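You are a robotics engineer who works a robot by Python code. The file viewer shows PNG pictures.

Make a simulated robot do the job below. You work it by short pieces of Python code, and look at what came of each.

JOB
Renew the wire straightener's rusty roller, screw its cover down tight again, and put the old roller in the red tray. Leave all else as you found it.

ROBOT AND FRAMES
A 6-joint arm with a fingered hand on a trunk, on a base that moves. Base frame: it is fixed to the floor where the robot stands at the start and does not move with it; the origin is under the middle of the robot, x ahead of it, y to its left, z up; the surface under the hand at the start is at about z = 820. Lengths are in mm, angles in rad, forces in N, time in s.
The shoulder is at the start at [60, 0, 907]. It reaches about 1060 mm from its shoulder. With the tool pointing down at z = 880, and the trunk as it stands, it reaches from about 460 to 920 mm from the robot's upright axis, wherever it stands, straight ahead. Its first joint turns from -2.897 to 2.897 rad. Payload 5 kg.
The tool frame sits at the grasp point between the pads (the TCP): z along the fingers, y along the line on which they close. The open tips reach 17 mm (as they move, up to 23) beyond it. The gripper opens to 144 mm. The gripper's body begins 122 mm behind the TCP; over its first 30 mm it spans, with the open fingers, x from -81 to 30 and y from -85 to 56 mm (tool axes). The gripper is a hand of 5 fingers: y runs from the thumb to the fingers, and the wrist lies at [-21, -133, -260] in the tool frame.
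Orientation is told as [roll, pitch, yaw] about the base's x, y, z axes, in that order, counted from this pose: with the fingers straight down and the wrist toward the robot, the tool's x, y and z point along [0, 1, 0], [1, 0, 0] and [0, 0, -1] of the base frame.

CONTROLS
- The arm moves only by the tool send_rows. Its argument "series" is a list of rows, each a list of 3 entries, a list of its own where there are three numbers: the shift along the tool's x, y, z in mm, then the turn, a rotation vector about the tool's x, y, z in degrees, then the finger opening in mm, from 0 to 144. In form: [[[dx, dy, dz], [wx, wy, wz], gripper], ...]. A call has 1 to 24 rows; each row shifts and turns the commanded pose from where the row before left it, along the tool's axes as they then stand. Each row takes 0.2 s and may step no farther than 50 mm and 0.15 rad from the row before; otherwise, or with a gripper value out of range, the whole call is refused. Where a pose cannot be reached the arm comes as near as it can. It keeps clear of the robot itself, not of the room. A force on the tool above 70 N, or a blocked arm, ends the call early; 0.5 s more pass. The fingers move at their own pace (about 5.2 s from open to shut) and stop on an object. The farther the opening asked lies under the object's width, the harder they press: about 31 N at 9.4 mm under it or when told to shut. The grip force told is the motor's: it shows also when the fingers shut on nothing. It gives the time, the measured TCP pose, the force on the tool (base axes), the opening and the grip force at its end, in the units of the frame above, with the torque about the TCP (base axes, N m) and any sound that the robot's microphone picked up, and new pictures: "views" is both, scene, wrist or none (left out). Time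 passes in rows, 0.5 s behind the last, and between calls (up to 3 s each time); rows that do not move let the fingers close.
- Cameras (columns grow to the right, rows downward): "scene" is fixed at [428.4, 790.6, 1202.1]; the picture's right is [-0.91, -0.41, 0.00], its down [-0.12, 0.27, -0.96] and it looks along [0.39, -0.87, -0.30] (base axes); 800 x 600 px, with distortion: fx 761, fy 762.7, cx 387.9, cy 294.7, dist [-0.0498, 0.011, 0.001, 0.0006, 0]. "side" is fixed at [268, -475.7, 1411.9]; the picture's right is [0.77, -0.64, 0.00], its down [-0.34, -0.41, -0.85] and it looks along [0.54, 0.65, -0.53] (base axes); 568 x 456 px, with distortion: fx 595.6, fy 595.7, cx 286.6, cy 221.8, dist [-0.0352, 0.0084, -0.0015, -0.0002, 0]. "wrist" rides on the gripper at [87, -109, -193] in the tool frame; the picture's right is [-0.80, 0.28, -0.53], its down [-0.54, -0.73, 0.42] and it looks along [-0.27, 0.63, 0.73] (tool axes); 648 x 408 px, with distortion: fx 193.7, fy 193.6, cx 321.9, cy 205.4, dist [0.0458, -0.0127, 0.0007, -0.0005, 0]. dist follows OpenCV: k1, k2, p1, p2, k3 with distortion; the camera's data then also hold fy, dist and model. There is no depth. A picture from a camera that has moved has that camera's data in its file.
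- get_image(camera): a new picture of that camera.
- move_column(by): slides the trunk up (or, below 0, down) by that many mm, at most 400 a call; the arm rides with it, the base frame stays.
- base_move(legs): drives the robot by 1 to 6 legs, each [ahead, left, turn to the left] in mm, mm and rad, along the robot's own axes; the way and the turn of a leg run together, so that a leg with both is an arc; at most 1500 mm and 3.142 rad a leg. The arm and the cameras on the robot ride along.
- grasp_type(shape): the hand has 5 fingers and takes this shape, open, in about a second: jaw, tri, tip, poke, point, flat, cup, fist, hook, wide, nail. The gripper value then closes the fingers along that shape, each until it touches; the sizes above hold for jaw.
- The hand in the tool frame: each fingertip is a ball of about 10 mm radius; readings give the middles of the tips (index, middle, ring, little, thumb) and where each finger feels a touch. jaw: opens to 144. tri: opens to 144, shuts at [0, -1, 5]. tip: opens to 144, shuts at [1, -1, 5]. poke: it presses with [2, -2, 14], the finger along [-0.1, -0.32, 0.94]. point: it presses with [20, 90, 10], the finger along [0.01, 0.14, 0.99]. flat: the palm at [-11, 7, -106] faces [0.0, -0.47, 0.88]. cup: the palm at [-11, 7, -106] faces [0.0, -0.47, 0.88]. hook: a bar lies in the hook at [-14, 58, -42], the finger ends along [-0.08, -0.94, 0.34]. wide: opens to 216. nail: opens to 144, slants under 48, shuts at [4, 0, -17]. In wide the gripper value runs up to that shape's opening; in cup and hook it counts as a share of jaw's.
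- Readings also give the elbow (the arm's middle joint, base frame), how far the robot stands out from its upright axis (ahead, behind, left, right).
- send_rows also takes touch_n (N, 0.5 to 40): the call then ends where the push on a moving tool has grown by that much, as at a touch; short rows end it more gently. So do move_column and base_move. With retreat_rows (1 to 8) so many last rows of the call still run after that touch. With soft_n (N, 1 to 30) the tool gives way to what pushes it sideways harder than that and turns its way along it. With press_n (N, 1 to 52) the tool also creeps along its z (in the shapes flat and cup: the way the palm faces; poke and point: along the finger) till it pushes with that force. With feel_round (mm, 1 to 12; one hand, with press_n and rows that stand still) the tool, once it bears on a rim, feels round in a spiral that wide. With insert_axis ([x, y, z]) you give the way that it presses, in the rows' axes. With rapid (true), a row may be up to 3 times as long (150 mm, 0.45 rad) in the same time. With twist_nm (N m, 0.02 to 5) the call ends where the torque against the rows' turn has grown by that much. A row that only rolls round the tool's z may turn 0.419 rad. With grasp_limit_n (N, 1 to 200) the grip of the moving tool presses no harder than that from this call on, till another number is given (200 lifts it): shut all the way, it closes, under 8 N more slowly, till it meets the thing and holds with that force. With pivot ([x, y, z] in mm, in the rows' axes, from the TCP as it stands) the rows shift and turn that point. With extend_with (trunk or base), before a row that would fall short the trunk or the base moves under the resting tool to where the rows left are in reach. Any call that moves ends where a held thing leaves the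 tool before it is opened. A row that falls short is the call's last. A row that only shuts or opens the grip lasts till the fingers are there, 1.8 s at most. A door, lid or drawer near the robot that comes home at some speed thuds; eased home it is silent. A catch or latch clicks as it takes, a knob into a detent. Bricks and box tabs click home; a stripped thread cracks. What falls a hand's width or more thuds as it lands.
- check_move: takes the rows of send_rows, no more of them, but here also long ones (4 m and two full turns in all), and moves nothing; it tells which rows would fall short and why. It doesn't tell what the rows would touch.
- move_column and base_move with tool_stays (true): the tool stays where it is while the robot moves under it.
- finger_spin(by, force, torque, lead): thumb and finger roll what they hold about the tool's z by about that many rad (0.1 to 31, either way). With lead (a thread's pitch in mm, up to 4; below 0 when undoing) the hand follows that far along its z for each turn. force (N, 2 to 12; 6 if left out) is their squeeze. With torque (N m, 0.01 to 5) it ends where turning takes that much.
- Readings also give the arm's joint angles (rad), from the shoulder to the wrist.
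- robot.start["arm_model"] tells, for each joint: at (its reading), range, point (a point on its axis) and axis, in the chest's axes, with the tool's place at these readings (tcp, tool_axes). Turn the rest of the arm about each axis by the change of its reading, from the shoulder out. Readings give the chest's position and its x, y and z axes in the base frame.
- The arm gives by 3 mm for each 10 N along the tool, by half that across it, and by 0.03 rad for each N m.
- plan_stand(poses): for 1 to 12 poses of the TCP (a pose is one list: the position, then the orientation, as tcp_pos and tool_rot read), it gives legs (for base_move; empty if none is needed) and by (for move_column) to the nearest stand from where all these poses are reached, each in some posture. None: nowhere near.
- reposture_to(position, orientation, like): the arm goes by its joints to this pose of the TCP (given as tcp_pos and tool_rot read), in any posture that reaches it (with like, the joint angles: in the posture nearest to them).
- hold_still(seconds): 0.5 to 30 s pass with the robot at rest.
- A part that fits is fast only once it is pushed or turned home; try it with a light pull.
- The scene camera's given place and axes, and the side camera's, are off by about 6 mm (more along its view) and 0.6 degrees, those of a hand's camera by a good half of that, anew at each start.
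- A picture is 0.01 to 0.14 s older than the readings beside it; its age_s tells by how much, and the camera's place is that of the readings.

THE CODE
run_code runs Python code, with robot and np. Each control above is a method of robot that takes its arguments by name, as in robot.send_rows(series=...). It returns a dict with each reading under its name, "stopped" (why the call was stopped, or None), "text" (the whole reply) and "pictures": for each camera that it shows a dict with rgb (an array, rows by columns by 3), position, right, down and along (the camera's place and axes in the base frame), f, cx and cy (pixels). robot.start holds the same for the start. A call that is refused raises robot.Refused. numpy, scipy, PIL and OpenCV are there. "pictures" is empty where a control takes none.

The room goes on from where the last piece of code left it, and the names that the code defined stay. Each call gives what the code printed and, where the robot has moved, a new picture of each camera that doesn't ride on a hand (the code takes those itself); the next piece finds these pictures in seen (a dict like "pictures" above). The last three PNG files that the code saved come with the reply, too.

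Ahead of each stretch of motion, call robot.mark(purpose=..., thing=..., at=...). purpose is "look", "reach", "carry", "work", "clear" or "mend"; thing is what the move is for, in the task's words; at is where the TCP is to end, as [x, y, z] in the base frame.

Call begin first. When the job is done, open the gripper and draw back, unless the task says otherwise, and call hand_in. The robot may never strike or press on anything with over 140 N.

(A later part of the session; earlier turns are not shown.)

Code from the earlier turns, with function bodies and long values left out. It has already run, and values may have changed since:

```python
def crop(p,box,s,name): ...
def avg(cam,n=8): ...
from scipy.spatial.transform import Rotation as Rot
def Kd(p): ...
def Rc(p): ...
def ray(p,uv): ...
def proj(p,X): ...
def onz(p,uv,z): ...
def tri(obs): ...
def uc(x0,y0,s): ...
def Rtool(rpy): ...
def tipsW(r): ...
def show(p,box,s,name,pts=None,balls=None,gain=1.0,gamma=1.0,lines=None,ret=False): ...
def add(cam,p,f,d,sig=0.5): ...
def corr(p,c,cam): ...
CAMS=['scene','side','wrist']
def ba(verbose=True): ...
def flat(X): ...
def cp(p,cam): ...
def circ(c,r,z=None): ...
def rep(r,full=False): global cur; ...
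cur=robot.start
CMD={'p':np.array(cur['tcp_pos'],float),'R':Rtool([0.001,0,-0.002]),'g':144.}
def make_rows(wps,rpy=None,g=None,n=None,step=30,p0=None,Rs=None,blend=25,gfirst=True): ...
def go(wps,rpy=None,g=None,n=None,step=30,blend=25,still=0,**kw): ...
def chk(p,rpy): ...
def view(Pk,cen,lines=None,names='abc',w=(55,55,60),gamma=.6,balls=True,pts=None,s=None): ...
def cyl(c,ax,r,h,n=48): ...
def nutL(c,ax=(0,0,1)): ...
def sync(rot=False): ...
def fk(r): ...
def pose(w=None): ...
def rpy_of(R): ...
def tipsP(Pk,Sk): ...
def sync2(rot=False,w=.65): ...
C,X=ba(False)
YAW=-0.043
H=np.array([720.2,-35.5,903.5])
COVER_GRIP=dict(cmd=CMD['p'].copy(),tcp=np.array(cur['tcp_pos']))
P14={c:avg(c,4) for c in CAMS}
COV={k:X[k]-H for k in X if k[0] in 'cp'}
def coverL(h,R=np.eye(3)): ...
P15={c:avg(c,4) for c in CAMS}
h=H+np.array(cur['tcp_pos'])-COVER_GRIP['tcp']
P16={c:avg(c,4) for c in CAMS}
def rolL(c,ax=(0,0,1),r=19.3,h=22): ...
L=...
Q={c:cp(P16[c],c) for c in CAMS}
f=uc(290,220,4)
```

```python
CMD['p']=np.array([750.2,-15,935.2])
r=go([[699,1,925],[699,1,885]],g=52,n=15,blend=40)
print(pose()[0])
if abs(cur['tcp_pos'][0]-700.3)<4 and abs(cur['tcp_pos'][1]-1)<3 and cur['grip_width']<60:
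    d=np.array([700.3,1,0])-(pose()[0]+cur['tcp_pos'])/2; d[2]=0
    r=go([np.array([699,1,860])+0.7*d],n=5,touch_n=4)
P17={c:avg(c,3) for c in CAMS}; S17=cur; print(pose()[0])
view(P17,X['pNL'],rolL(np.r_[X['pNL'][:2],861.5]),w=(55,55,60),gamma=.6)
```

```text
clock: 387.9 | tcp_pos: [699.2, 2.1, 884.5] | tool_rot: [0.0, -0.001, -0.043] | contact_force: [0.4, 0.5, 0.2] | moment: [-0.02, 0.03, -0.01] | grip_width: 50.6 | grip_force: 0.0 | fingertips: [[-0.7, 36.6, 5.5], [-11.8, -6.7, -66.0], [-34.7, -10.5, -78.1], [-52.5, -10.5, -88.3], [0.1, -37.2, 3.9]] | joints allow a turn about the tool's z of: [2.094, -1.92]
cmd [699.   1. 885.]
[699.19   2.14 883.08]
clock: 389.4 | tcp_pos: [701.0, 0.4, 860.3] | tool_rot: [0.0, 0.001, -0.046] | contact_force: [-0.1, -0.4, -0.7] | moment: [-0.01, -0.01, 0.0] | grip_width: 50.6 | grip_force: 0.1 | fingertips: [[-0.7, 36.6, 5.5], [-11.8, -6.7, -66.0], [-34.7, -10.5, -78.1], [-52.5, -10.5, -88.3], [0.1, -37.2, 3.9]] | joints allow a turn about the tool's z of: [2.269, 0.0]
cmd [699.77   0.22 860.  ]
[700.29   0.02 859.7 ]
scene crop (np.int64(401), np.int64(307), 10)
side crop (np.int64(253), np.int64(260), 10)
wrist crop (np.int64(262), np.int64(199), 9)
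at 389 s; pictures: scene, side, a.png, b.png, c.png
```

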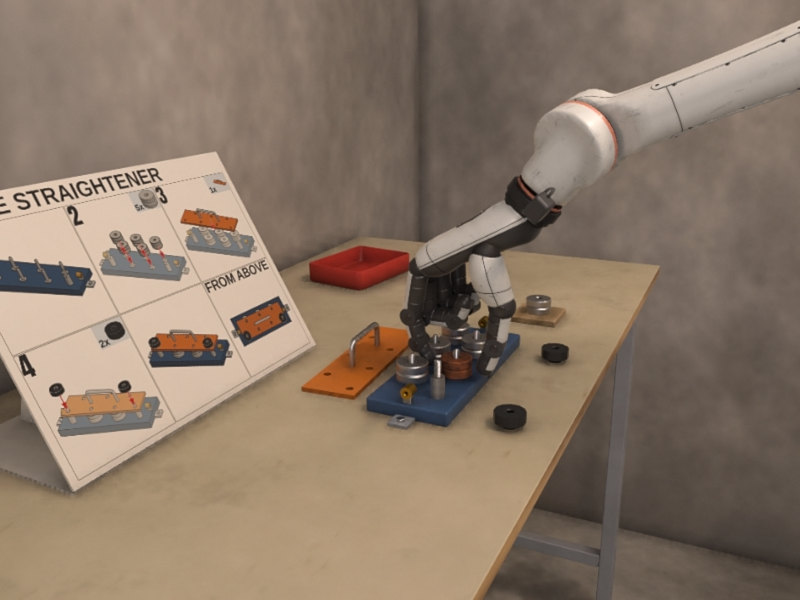

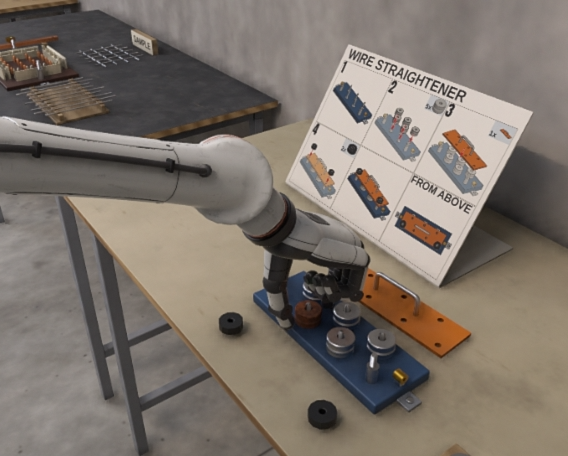

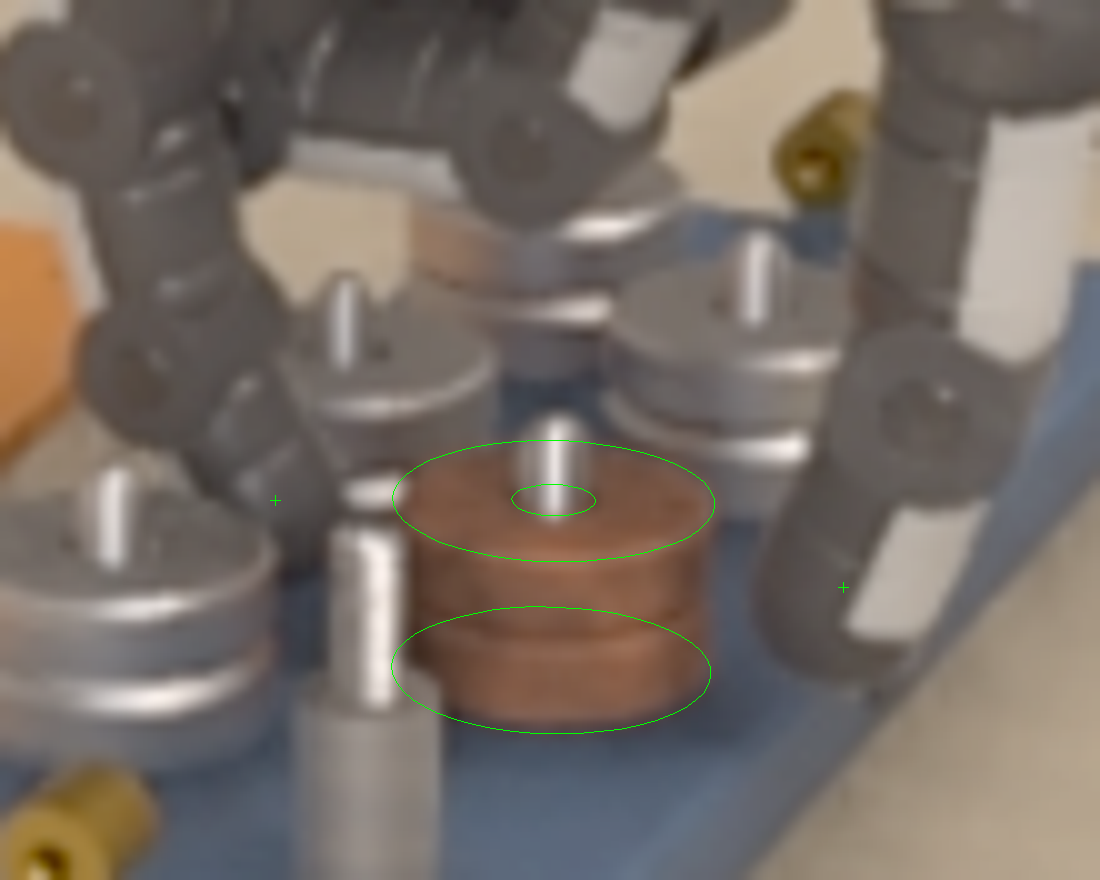

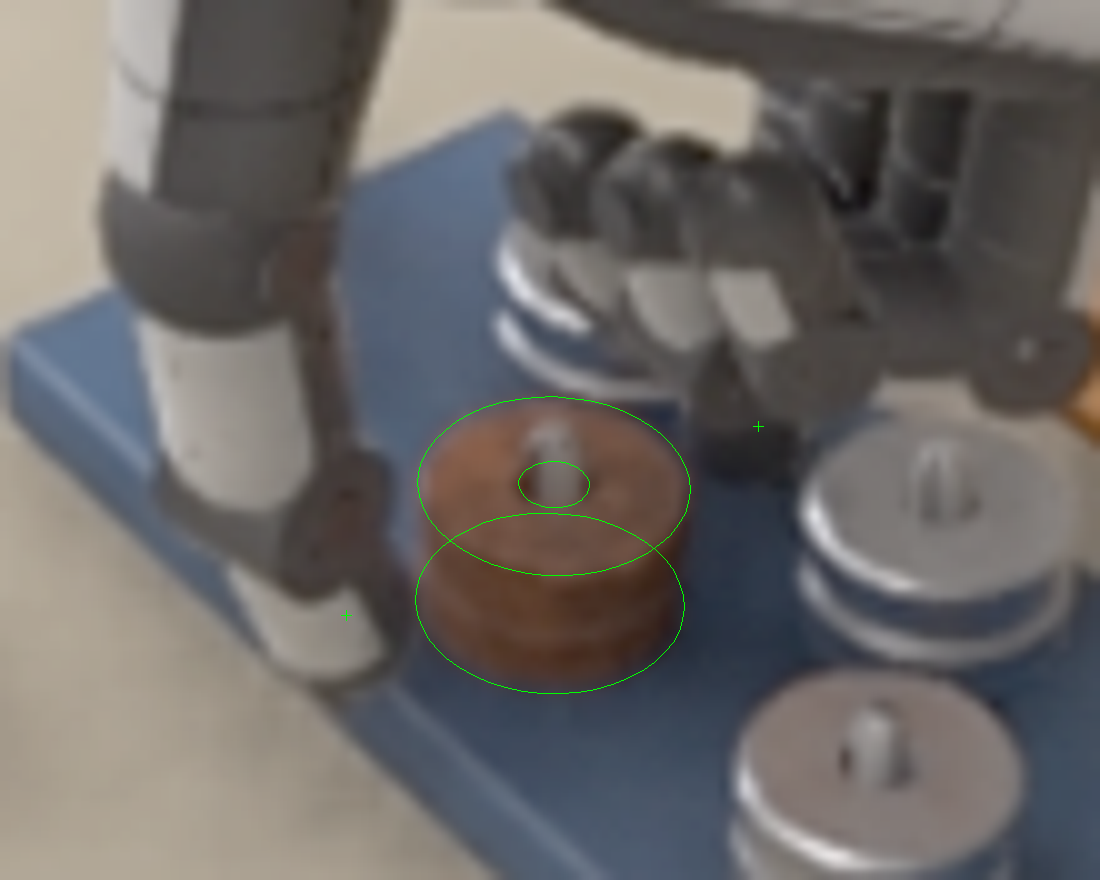

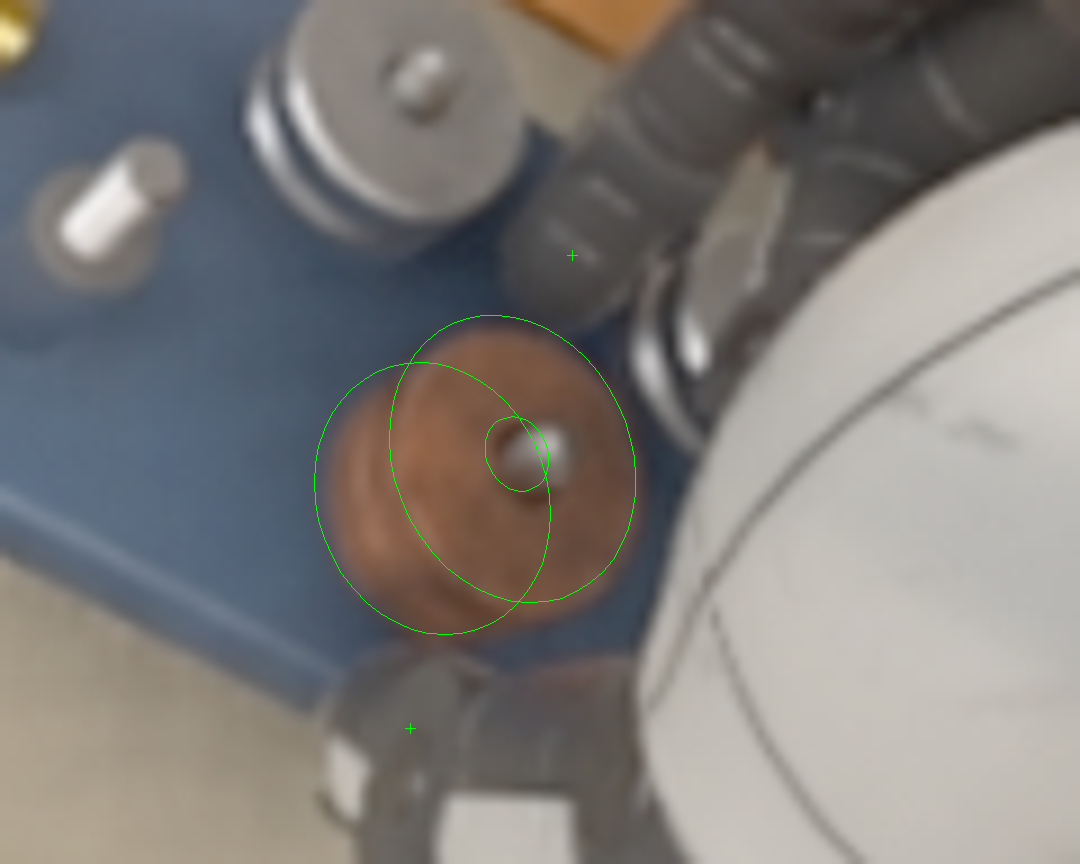

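```python
r=go([CMD['p']],g=0,n=1,grasp_limit_n=14)
ROL_GRIP=dict(cmd=CMD['p'].copy(),r=cur,P={c:avg(c,2) for c in CAMS})
robot.mark(purpose='carry',thing='rusty roller',at=[1020,-400,843])
if 28<cur['grip_width']<42:
    r=go([CMD['p']+[0,0,48]],n=8,touch_n=10)
P18={c:avg(c,3) for c in CAMS}; S18=cur; print(pose()[0])
h=pose()[0]+[0,0,1.5]
view(P18,h-[0,0,25],rolL(h,h=20.5),w=(55,55,60),gamma=.6)
for yaw in [-.2,-.38]:
  print(robot.plan_stand(poses=[[1020,-395,843,0,0,yaw],[1020,-395,915,0,0,yaw]])['text'])
```

```text
clock: 391.1 | tcp_pos: [700.8, 0.4, 860.3] | tool_rot: [0.0, -0.001, -0.044] | contact_force: [-1.1, 0.3, 0.0] | mean force: [-0.2, 0.03, 0.23] | moment: [0.04, -0.01, 0.01] | grip_width: 35.0 | grip_force: 11.5 | fingertips: [[1.4, 26.2, 5.0], [-11.6, -6.1, -75.9], [-34.5, -9.4, -85.8], [-50.6, -9.8, -94.8], [0.0, -26.8, 4.2]] | touch: [[-0.9, 19.1, 4.7], -, -, -, [-1.2, -18.3, 3.7]] | joints allow a turn about the tool's z of: [2.269, 0.0]
cmd [699.77   0.22 860.  ]
clock: 393.6 | tcp_pos: [700.8, -0.5, 906.5] | tool_rot: [0.001, 0.001, -0.044] | contact_force: [1.3, -0.5, -2.6] | moment: [-0.01, -0.01, 0.01] | grip_width: 32.5 | grip_force: 13.9 | fingertips: [[0.1, 25.9, 3.7], [-12.0, -2.9, -82.5], [-36.0, -6.5, -93.3], [-52.9, -7.3, -100.3], [0.0, -26.8, 4.2]] | touch: [[-2.1, 19.1, 5.2], -, -, -, [-1.0, -18.9, 3.9]] | joints allow a turn about the tool's z of: [2.094, -1.92]
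cmd [699.77   0.22 908.  ]
[700.48   1.   906.06]
scene crop (np.int64(401), np.int64(296), 10)
side crop (np.int64(253), np.int64(252), 10)
wrist crop (np.int64(249), np.int64(207), 9)
legs: [[300.0, -225.0, 0.0]]
by: 0.0
legs: [[300.0, -225.0, 0.0]]
by: 0.0
at 394 s; pictures: scene, side, a.png, b.png, c.png
```

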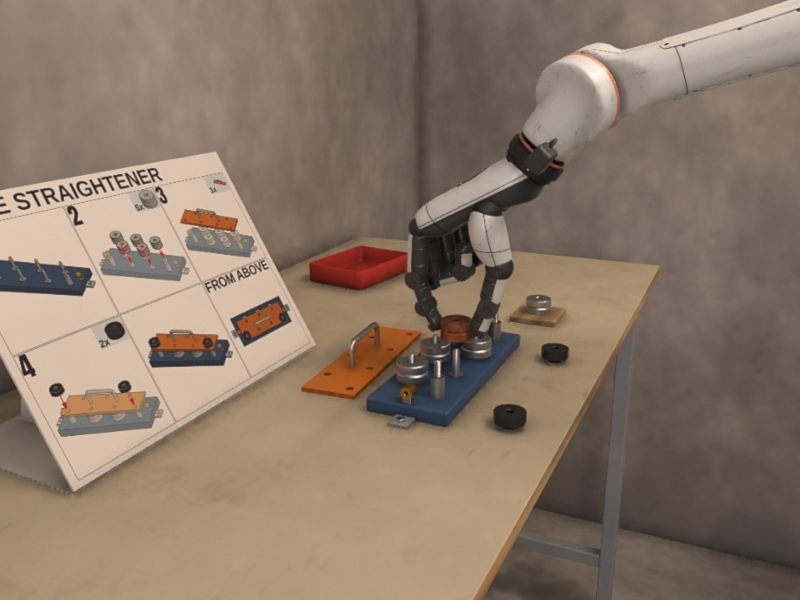

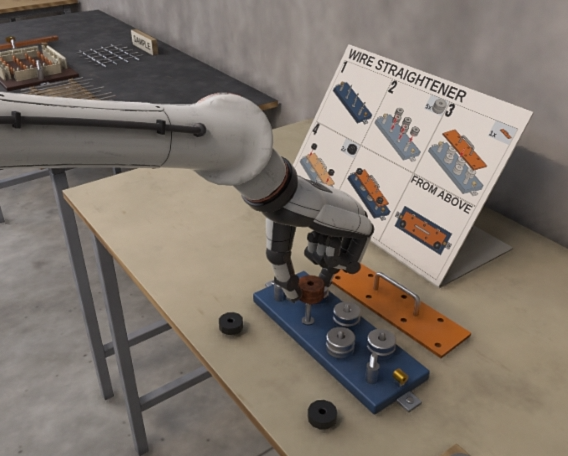

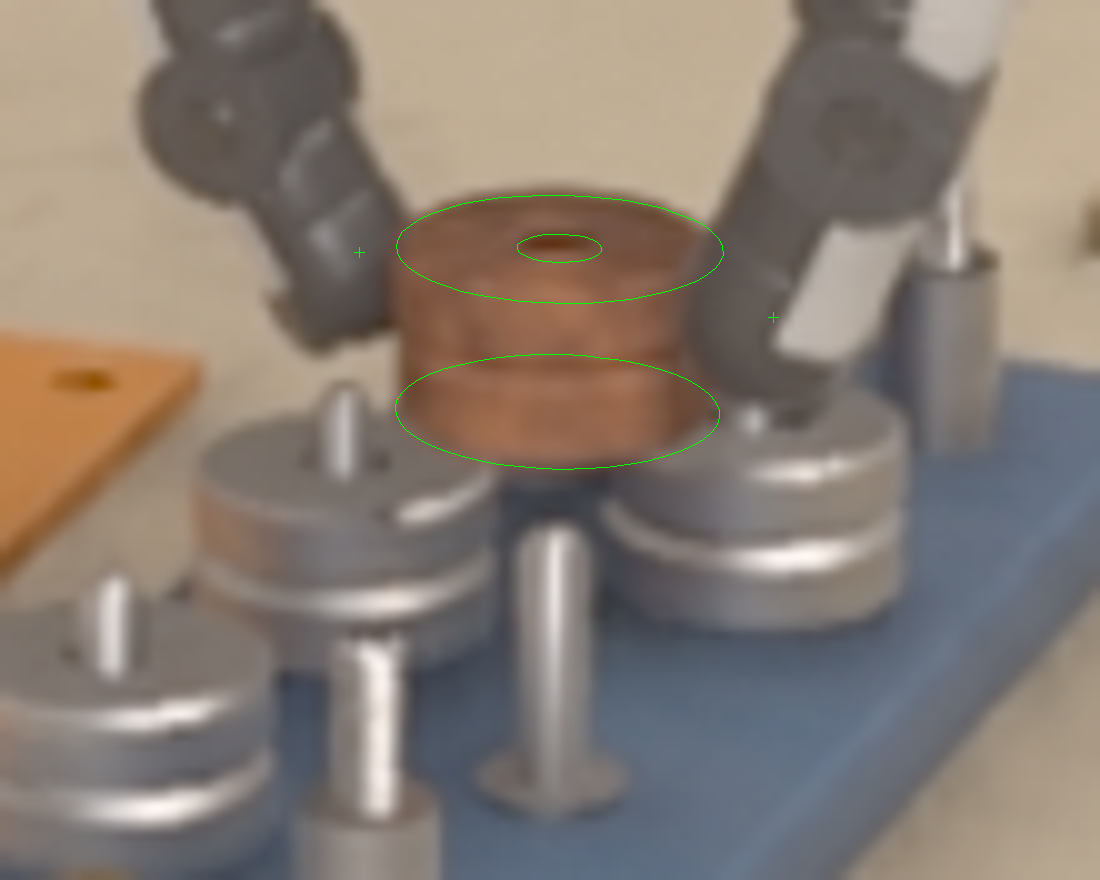

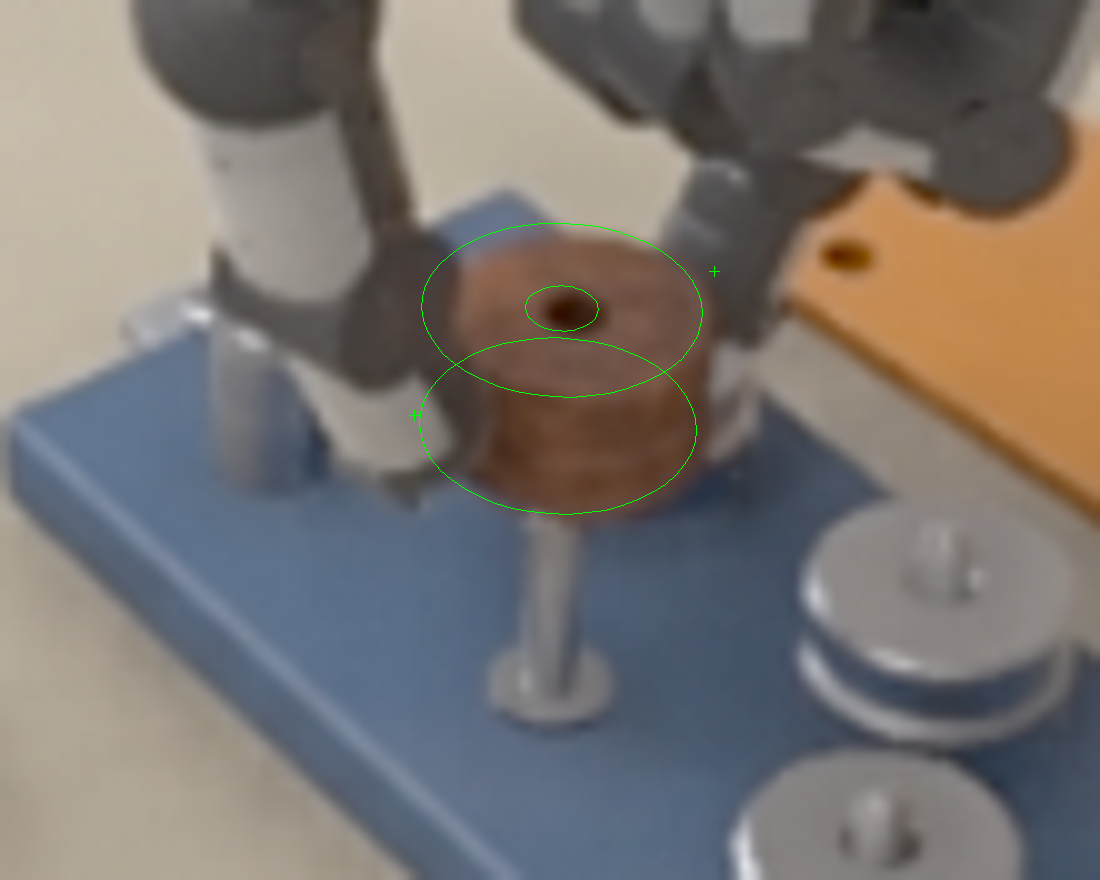

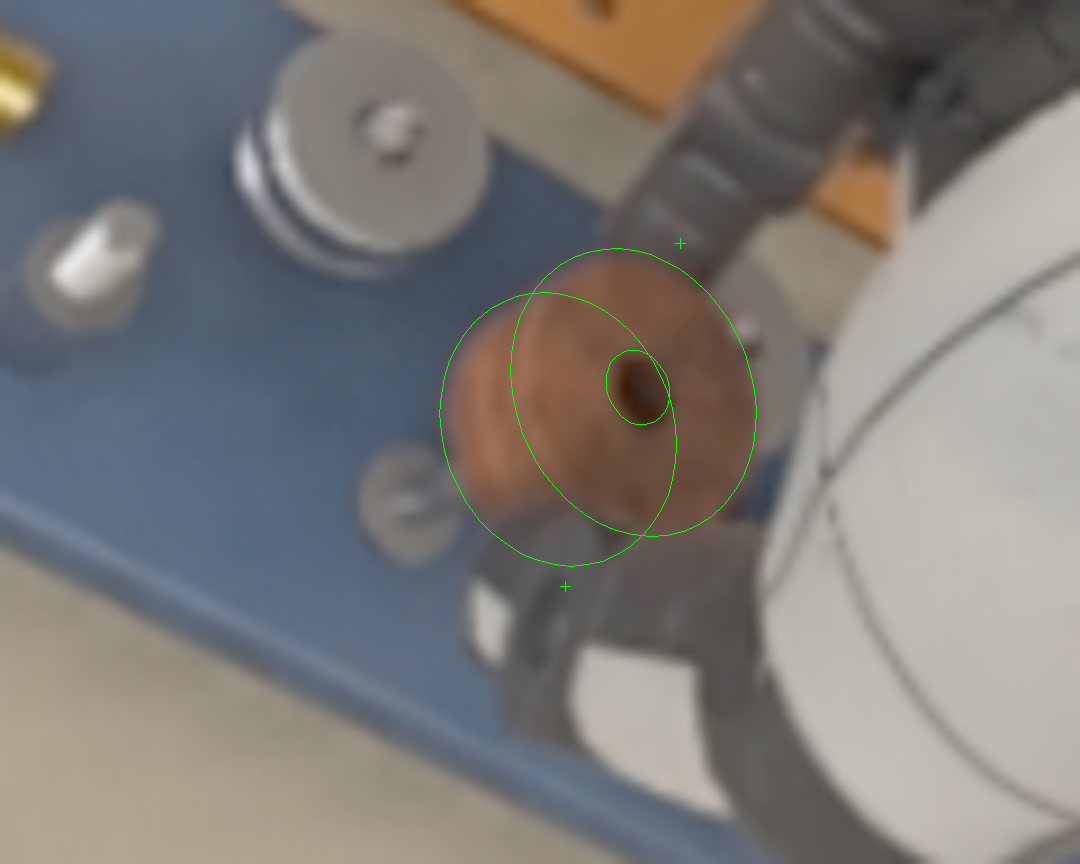

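```python
def chk(p,rpy):
    R=CMD['R']; row=[(R.T@(np.array(p)-CMD['p'])).tolist(),np.degrees(Rot.from_matrix(R.T@Rtool(rpy)).as_rotvec()).tolist(),0]
    print(p,rpy,robot.check_move(series=[row])['text'].split('\n')[0][:170])
for b in [(170,-90),(190,-100),(190,-130),(200,-150)]:
    for z in [843,915]: chk([1018-b[0],-395-b[1],z],[0,0,-.25])
Q={c:cp(P18[c],c) for c in CAMS}
print('far edge',onz(Q['scene'],(360,237),821),onz(Q['scene'],(281,271),821), onz(Q['side'],(567,251),821))
TR=np.array([[1095.7,-339,854],[985.9,-321,854],[957.6,-475,854],[1068.5,-494,854],[1095.7,-339,854]])
show(Q['wrist'],(0,0,648,408),2,'c.png',lines=[TR])
```

```text
[848, -305, 843] [0, 0, -0.25] every row is in reach
[848, -305, 915] [0, 0, -0.25] every row is in reach
[828, -295, 843] [0, 0, -0.25] every row is in reach
[828, -295, 915] [0, 0, -0.25] every row is in reach
[828, -265, 843] [0, 0, -0.25] every row is in reach
[828, -265, 915] [0, 0, -0.25] every row is in reach
[818, -245, 843] [0, 0, -0.25] every row is in reach
[818, -245, 915] [0, 0, -0.25] every row is in reach
far edge [1162.64 -685.    821.  ] [1179.91 -376.89  821.  ] [1186.03 -132.78  821.  ]
at 394 s; pictures: scene, side, c.png
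```

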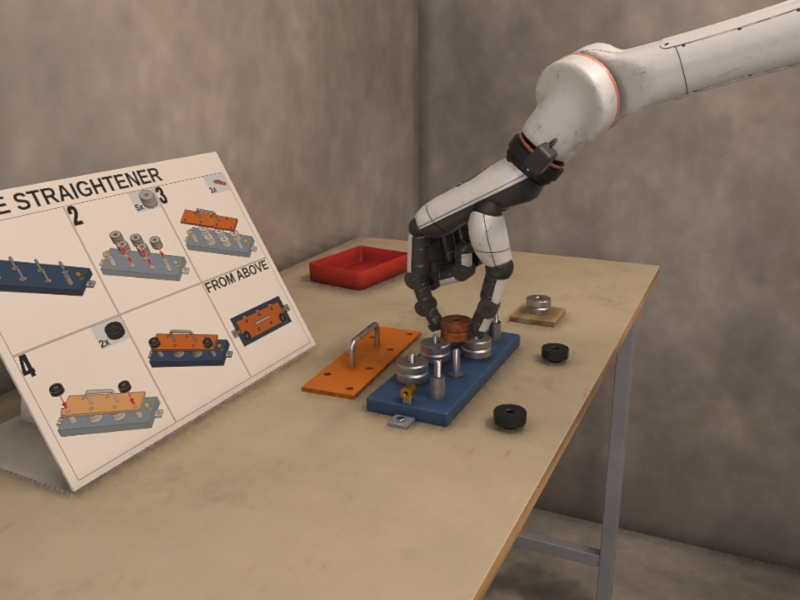

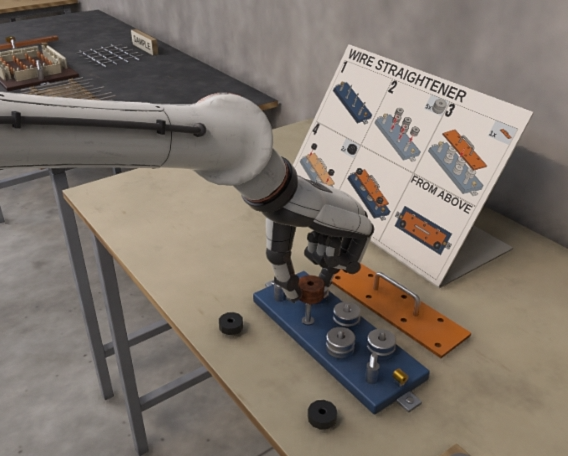

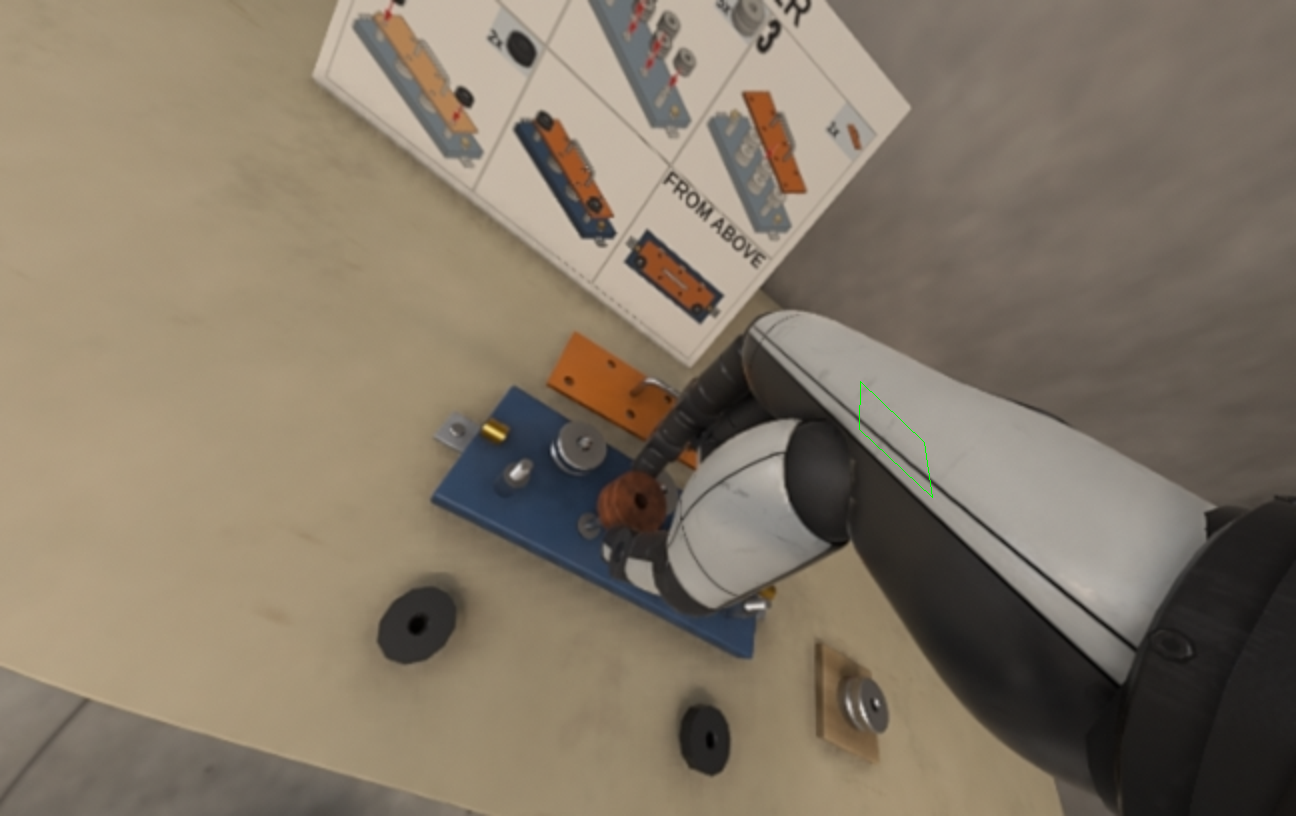

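```python
for b in [(190,-100),(190,-130),(200,-150)]:
    for z in [841,910]: chk([1023-b[0],-402-b[1],z],[0,0,-.85])
rows,_,_,_=make_rows([[715,-30,925],[833,-272,915]],rpy=[0,0,-.85],n=14)
print(robot.check_move(series=rows)['text'])
```

```text
[833, -302, 841] [0, 0, -0.85] every row is in reach
[833, -302, 910] [0, 0, -0.85] every row is in reach
[833, -272, 841] [0, 0, -0.85] every row is in reach
[833, -272, 910] [0, 0, -0.85] every row is in reach
[823, -252, 841] [0, 0, -0.85] every row is in reach
[823, -252, 910] [0, 0, -0.85] every row is in reach
every row is in reach
fingertips at the last pose, as now bent (base frame): [[851.0, -291.0, 909.0], [822.0, -277.0, 997.0], [802.0, -291.0, 1007.0], [788.0, -301.0, 1013.0], [816.0, -251.0, 909.0]]
at 394 s; pictures: scene, side
```

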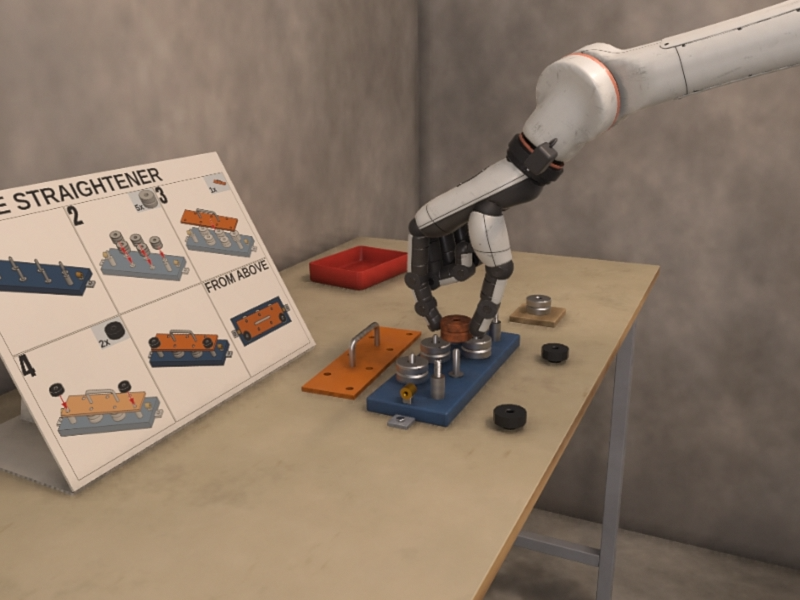

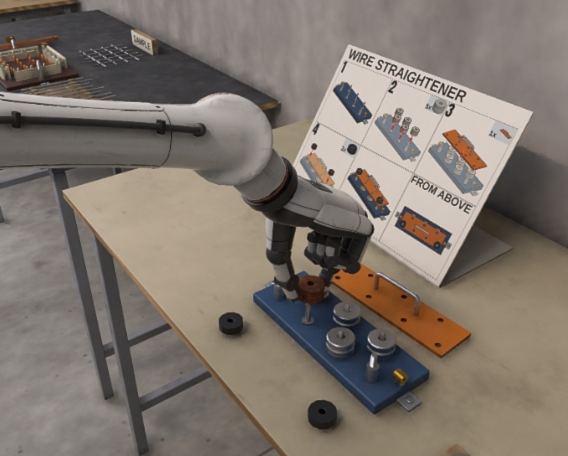

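```python
robot.mark(purpose='carry',thing='rusty roller',at=[1024,-403,843])
r=go([[715,-30,925],[834,-283,912]],rpy=[0,0,-.85],n=14)
Pm={'wrist':avg('wrist',3)}; Sm=cur
r=rep(robot.base_move(legs=[[190,-120,0]]),True)
P19={c:avg(c,3) for c in CAMS}; S19=cur; print(pose()[0])
h=pose()[0]+[0,0,1.5]
show(cp(P19['wrist'],'wrist'),(170,130,450,380),4,'c.png',lines=[TR]+rolL(h,h=20.5)+[circ(h,19,824)])
show(cp(P19['scene'],'scene'),(290,170,450,300),7,'a.png',lines=[TR]+rolL(h,h=20.5)+[circ(h,19,824)])
SP=np.array([670.5,-298,849])
show(cp(Pm['wrist'],'wrist'),(0,0,648,408),2,'b.png',lines=[TR]+rolL(SP,h=20.5))
```

```text
clock: 397.3 | tcp_pos: [834.1, -283.8, 911.3] | tool_rot: [-0.004, -0.004, -0.85] | contact_force: [0.0, 0.0, -1.7] | moment: [-0.03, -0.04, 0.01] | grip_width: 32.5 | grip_force: 13.9 | fingertips: [[0.1, 25.9, 3.7], [-12.0, -2.9, -82.5], [-35.3, -6.1, -93.3], [-52.9, -7.3, -100.3], [-1.4, -27.0, 3.8]] | touch: [[-3.0, 19.0, 4.8], -, -, -, [-1.1, -19.1, 3.9]] | joints allow a turn about the tool's z of: [0.175, -0.873]
cmd [ 834. -283.  912.]
clock: 399.5
tcp_pos: [1027.9, -401.5, 912.5]
tool_rot: [-0.002, 0.002, -0.849]
contact_force: [0.2, 0.3, -1.3]
moment: [0.0, -0.02, 0.03]
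grip_width: 32.7
grip_force: 14.3
shape: tip
fingertips: [[1.0, 25.8, 4.8], [-12.0, -2.9, -82.5], [-35.3, -6.1, -93.3], [-52.9, -7.3, -100.3], [-3.5, -26.3, 3.6]]
touch: [[-0.8, 19.1, 5.6], -, -, -, [-3.9, -18.1, 3.7]]
joint angles: [0.284, 0.841, 0.0, 0.679, -0.726, 1.276, 0.293]
elbow: [531.6, -200.1, 1114.8]
trunk travel left (down, up): [-316.0, 274.0]
robot x, y, heading: [191.0, -112.8, 0.006]
stands out: [895.0, 319.0, 319.0, 365.0]
chest position: [195.1, -118.5, 906.7]
chest axes: [[1.0, 0.0, -0.0019], [0.0, 1.0, 0.0003], [0.0019, -0.0003, 1.0]]
[1029.51 -401.17  911.07]
at 400 s; pictures: scene, side, c.png, a.png, b.png
```

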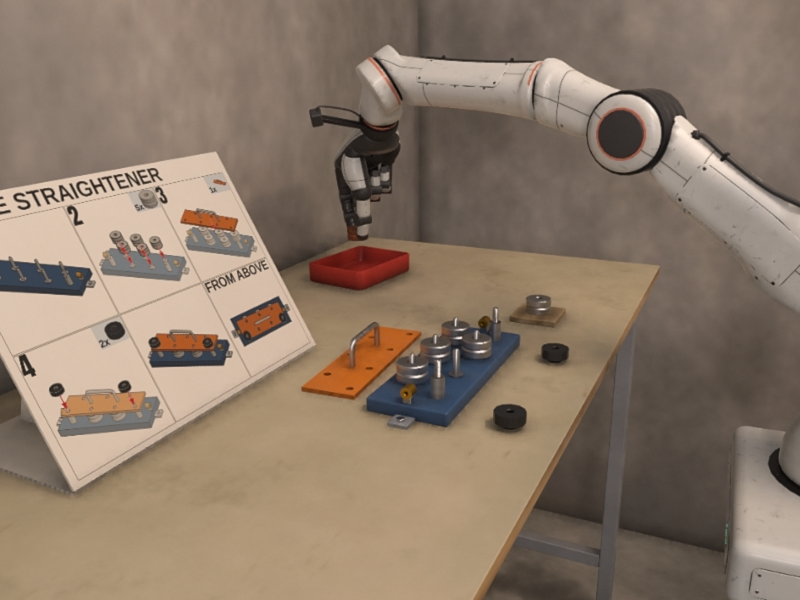

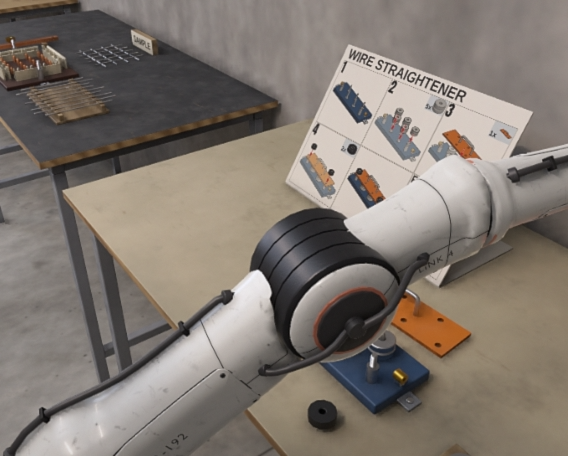

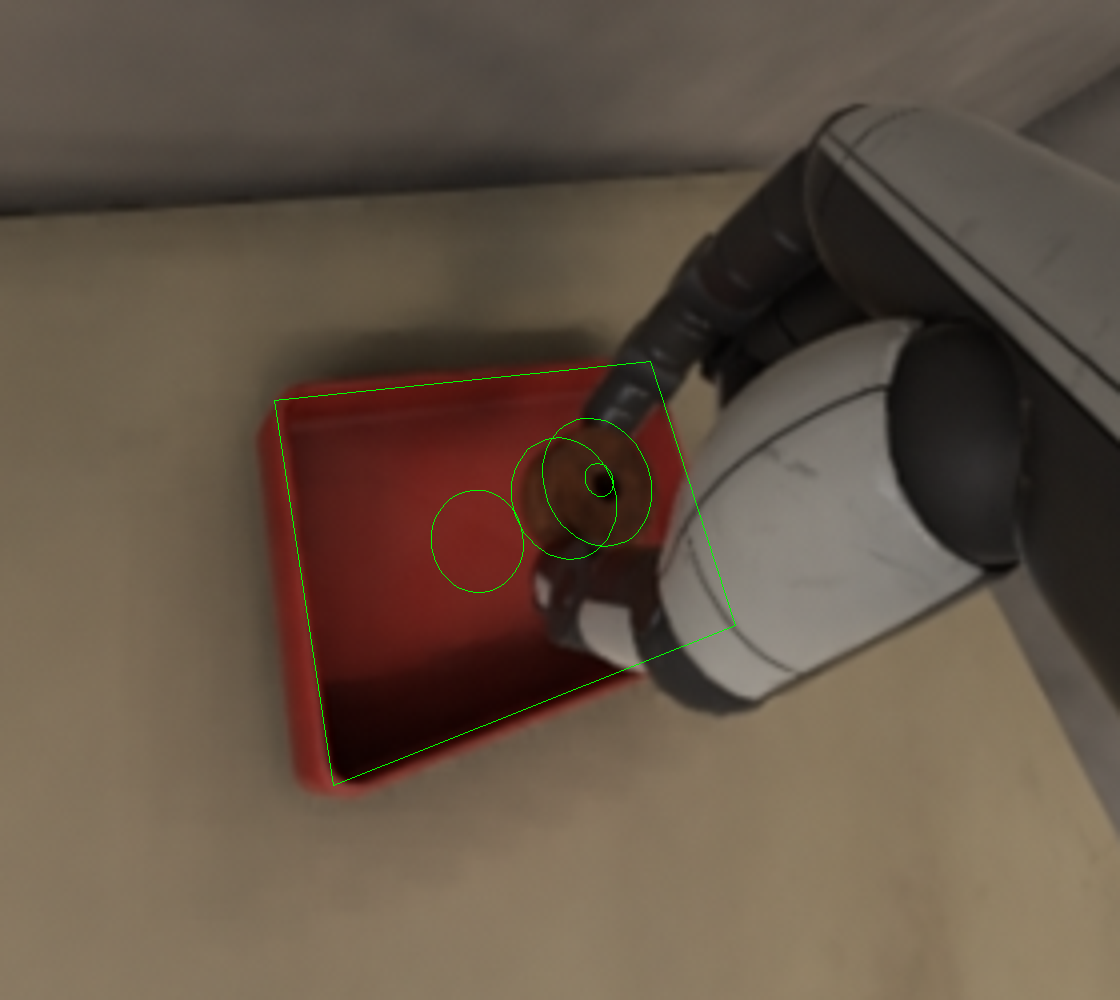

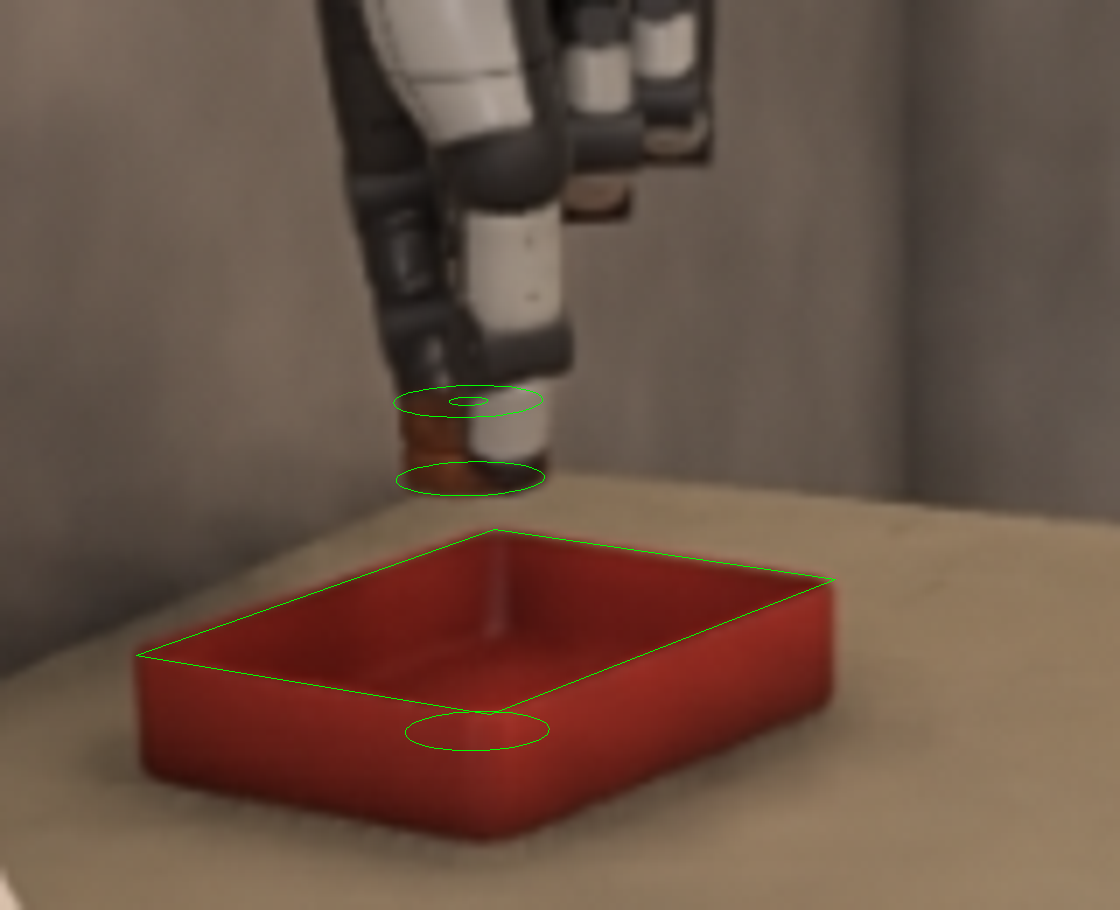

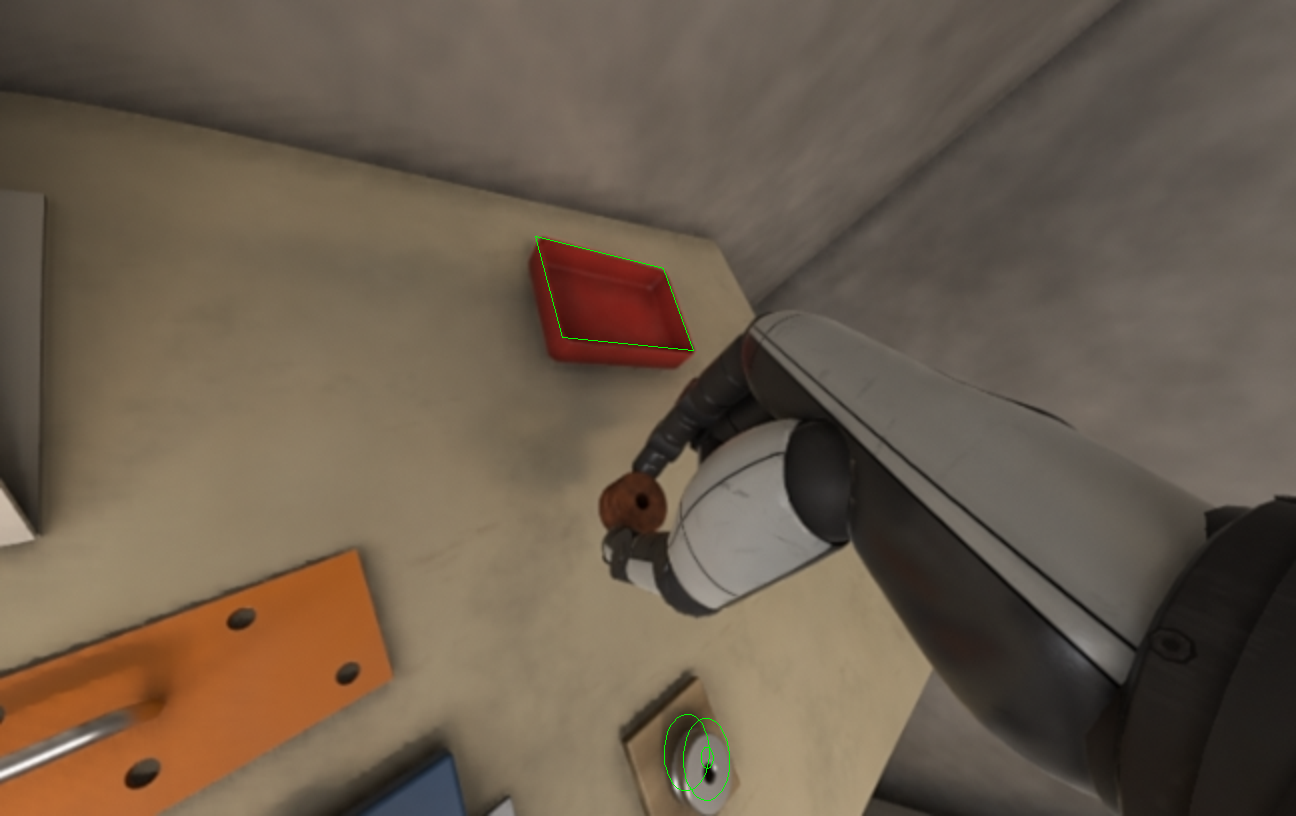

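```python
sync2(True)
r=go([[1024,-401,858]],n=5)
r=go([[1024,-401,837]],n=6,touch_n=3)
P20={c:avg(c,2) for c in CAMS}; print(pose()[0])
show(cp(P20['wrist'],'wrist'),(170,130,450,380),4,'c.png',gamma=.7)
show(cp(P20['scene'],'scene'),(290,190,450,300),7,'a.png',gamma=.7)
show(cp(Pm['wrist'],'wrist'),(305,330,390,408),12,'b.png')
```

```text
clock: 400.9 | tcp_pos: [1024.3, -400.7, 858.4] | tool_rot: [0.0, 0.001, -0.847] | contact_force: [0.4, 0.6, -2.8] | moment: [0.04, 0.0, 0.01] | grip_width: 32.7 | grip_force: 14.3 | fingertips: [[1.0, 25.8, 4.8], [-12.0, -2.9, -82.5], [-35.3, -6.1, -93.3], [-52.9, -7.3, -100.3], [-1.5, -28.0, 4.4]] | touch: [[-0.7, 18.9, 5.1], -, -, -, [-1.9, -18.7, 3.9]] | joints allow a turn about the tool's z of: [0.349, -1.047]
cmd [1024. -401.  858.]
STOPPED stopped in row 6: the force on the tool changed by as much as was asked; the commanded pose now lies on the row's line, as far along as the tool got
clock: 402.6 | tcp_pos: [1024.3, -398.7, 843.7] | tool_rot: [0.0, 0.003, -0.85] | contact_force: [0.3, 0.0, -0.2] | moment: [-0.01, -0.03, -0.04] | grip_width: 32.7 | grip_force: 14.0 | fingertips: [[0.0, 26.4, 5.0], [-12.0, -2.9, -82.5], [-35.3, -6.1, -93.3], [-52.9, -7.3, -100.3], [0.3, -27.0, 4.5]] | touch: [[-1.4, 18.9, 5.1], -, -, -, [-1.1, -19.3, 3.9]] | joints allow a turn about the tool's z of: [0.524, -1.222] | stopped in row 6: the force on the tool changed by as much as was asked; the commanded pose now lies on the row's line, as far along as the tool got
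cmd [1024.3 -398.7  843.7]
[1023.62 -400.59  842.99]
at 403 s; pictures: scene, side, c.png, a.png, b.png
```

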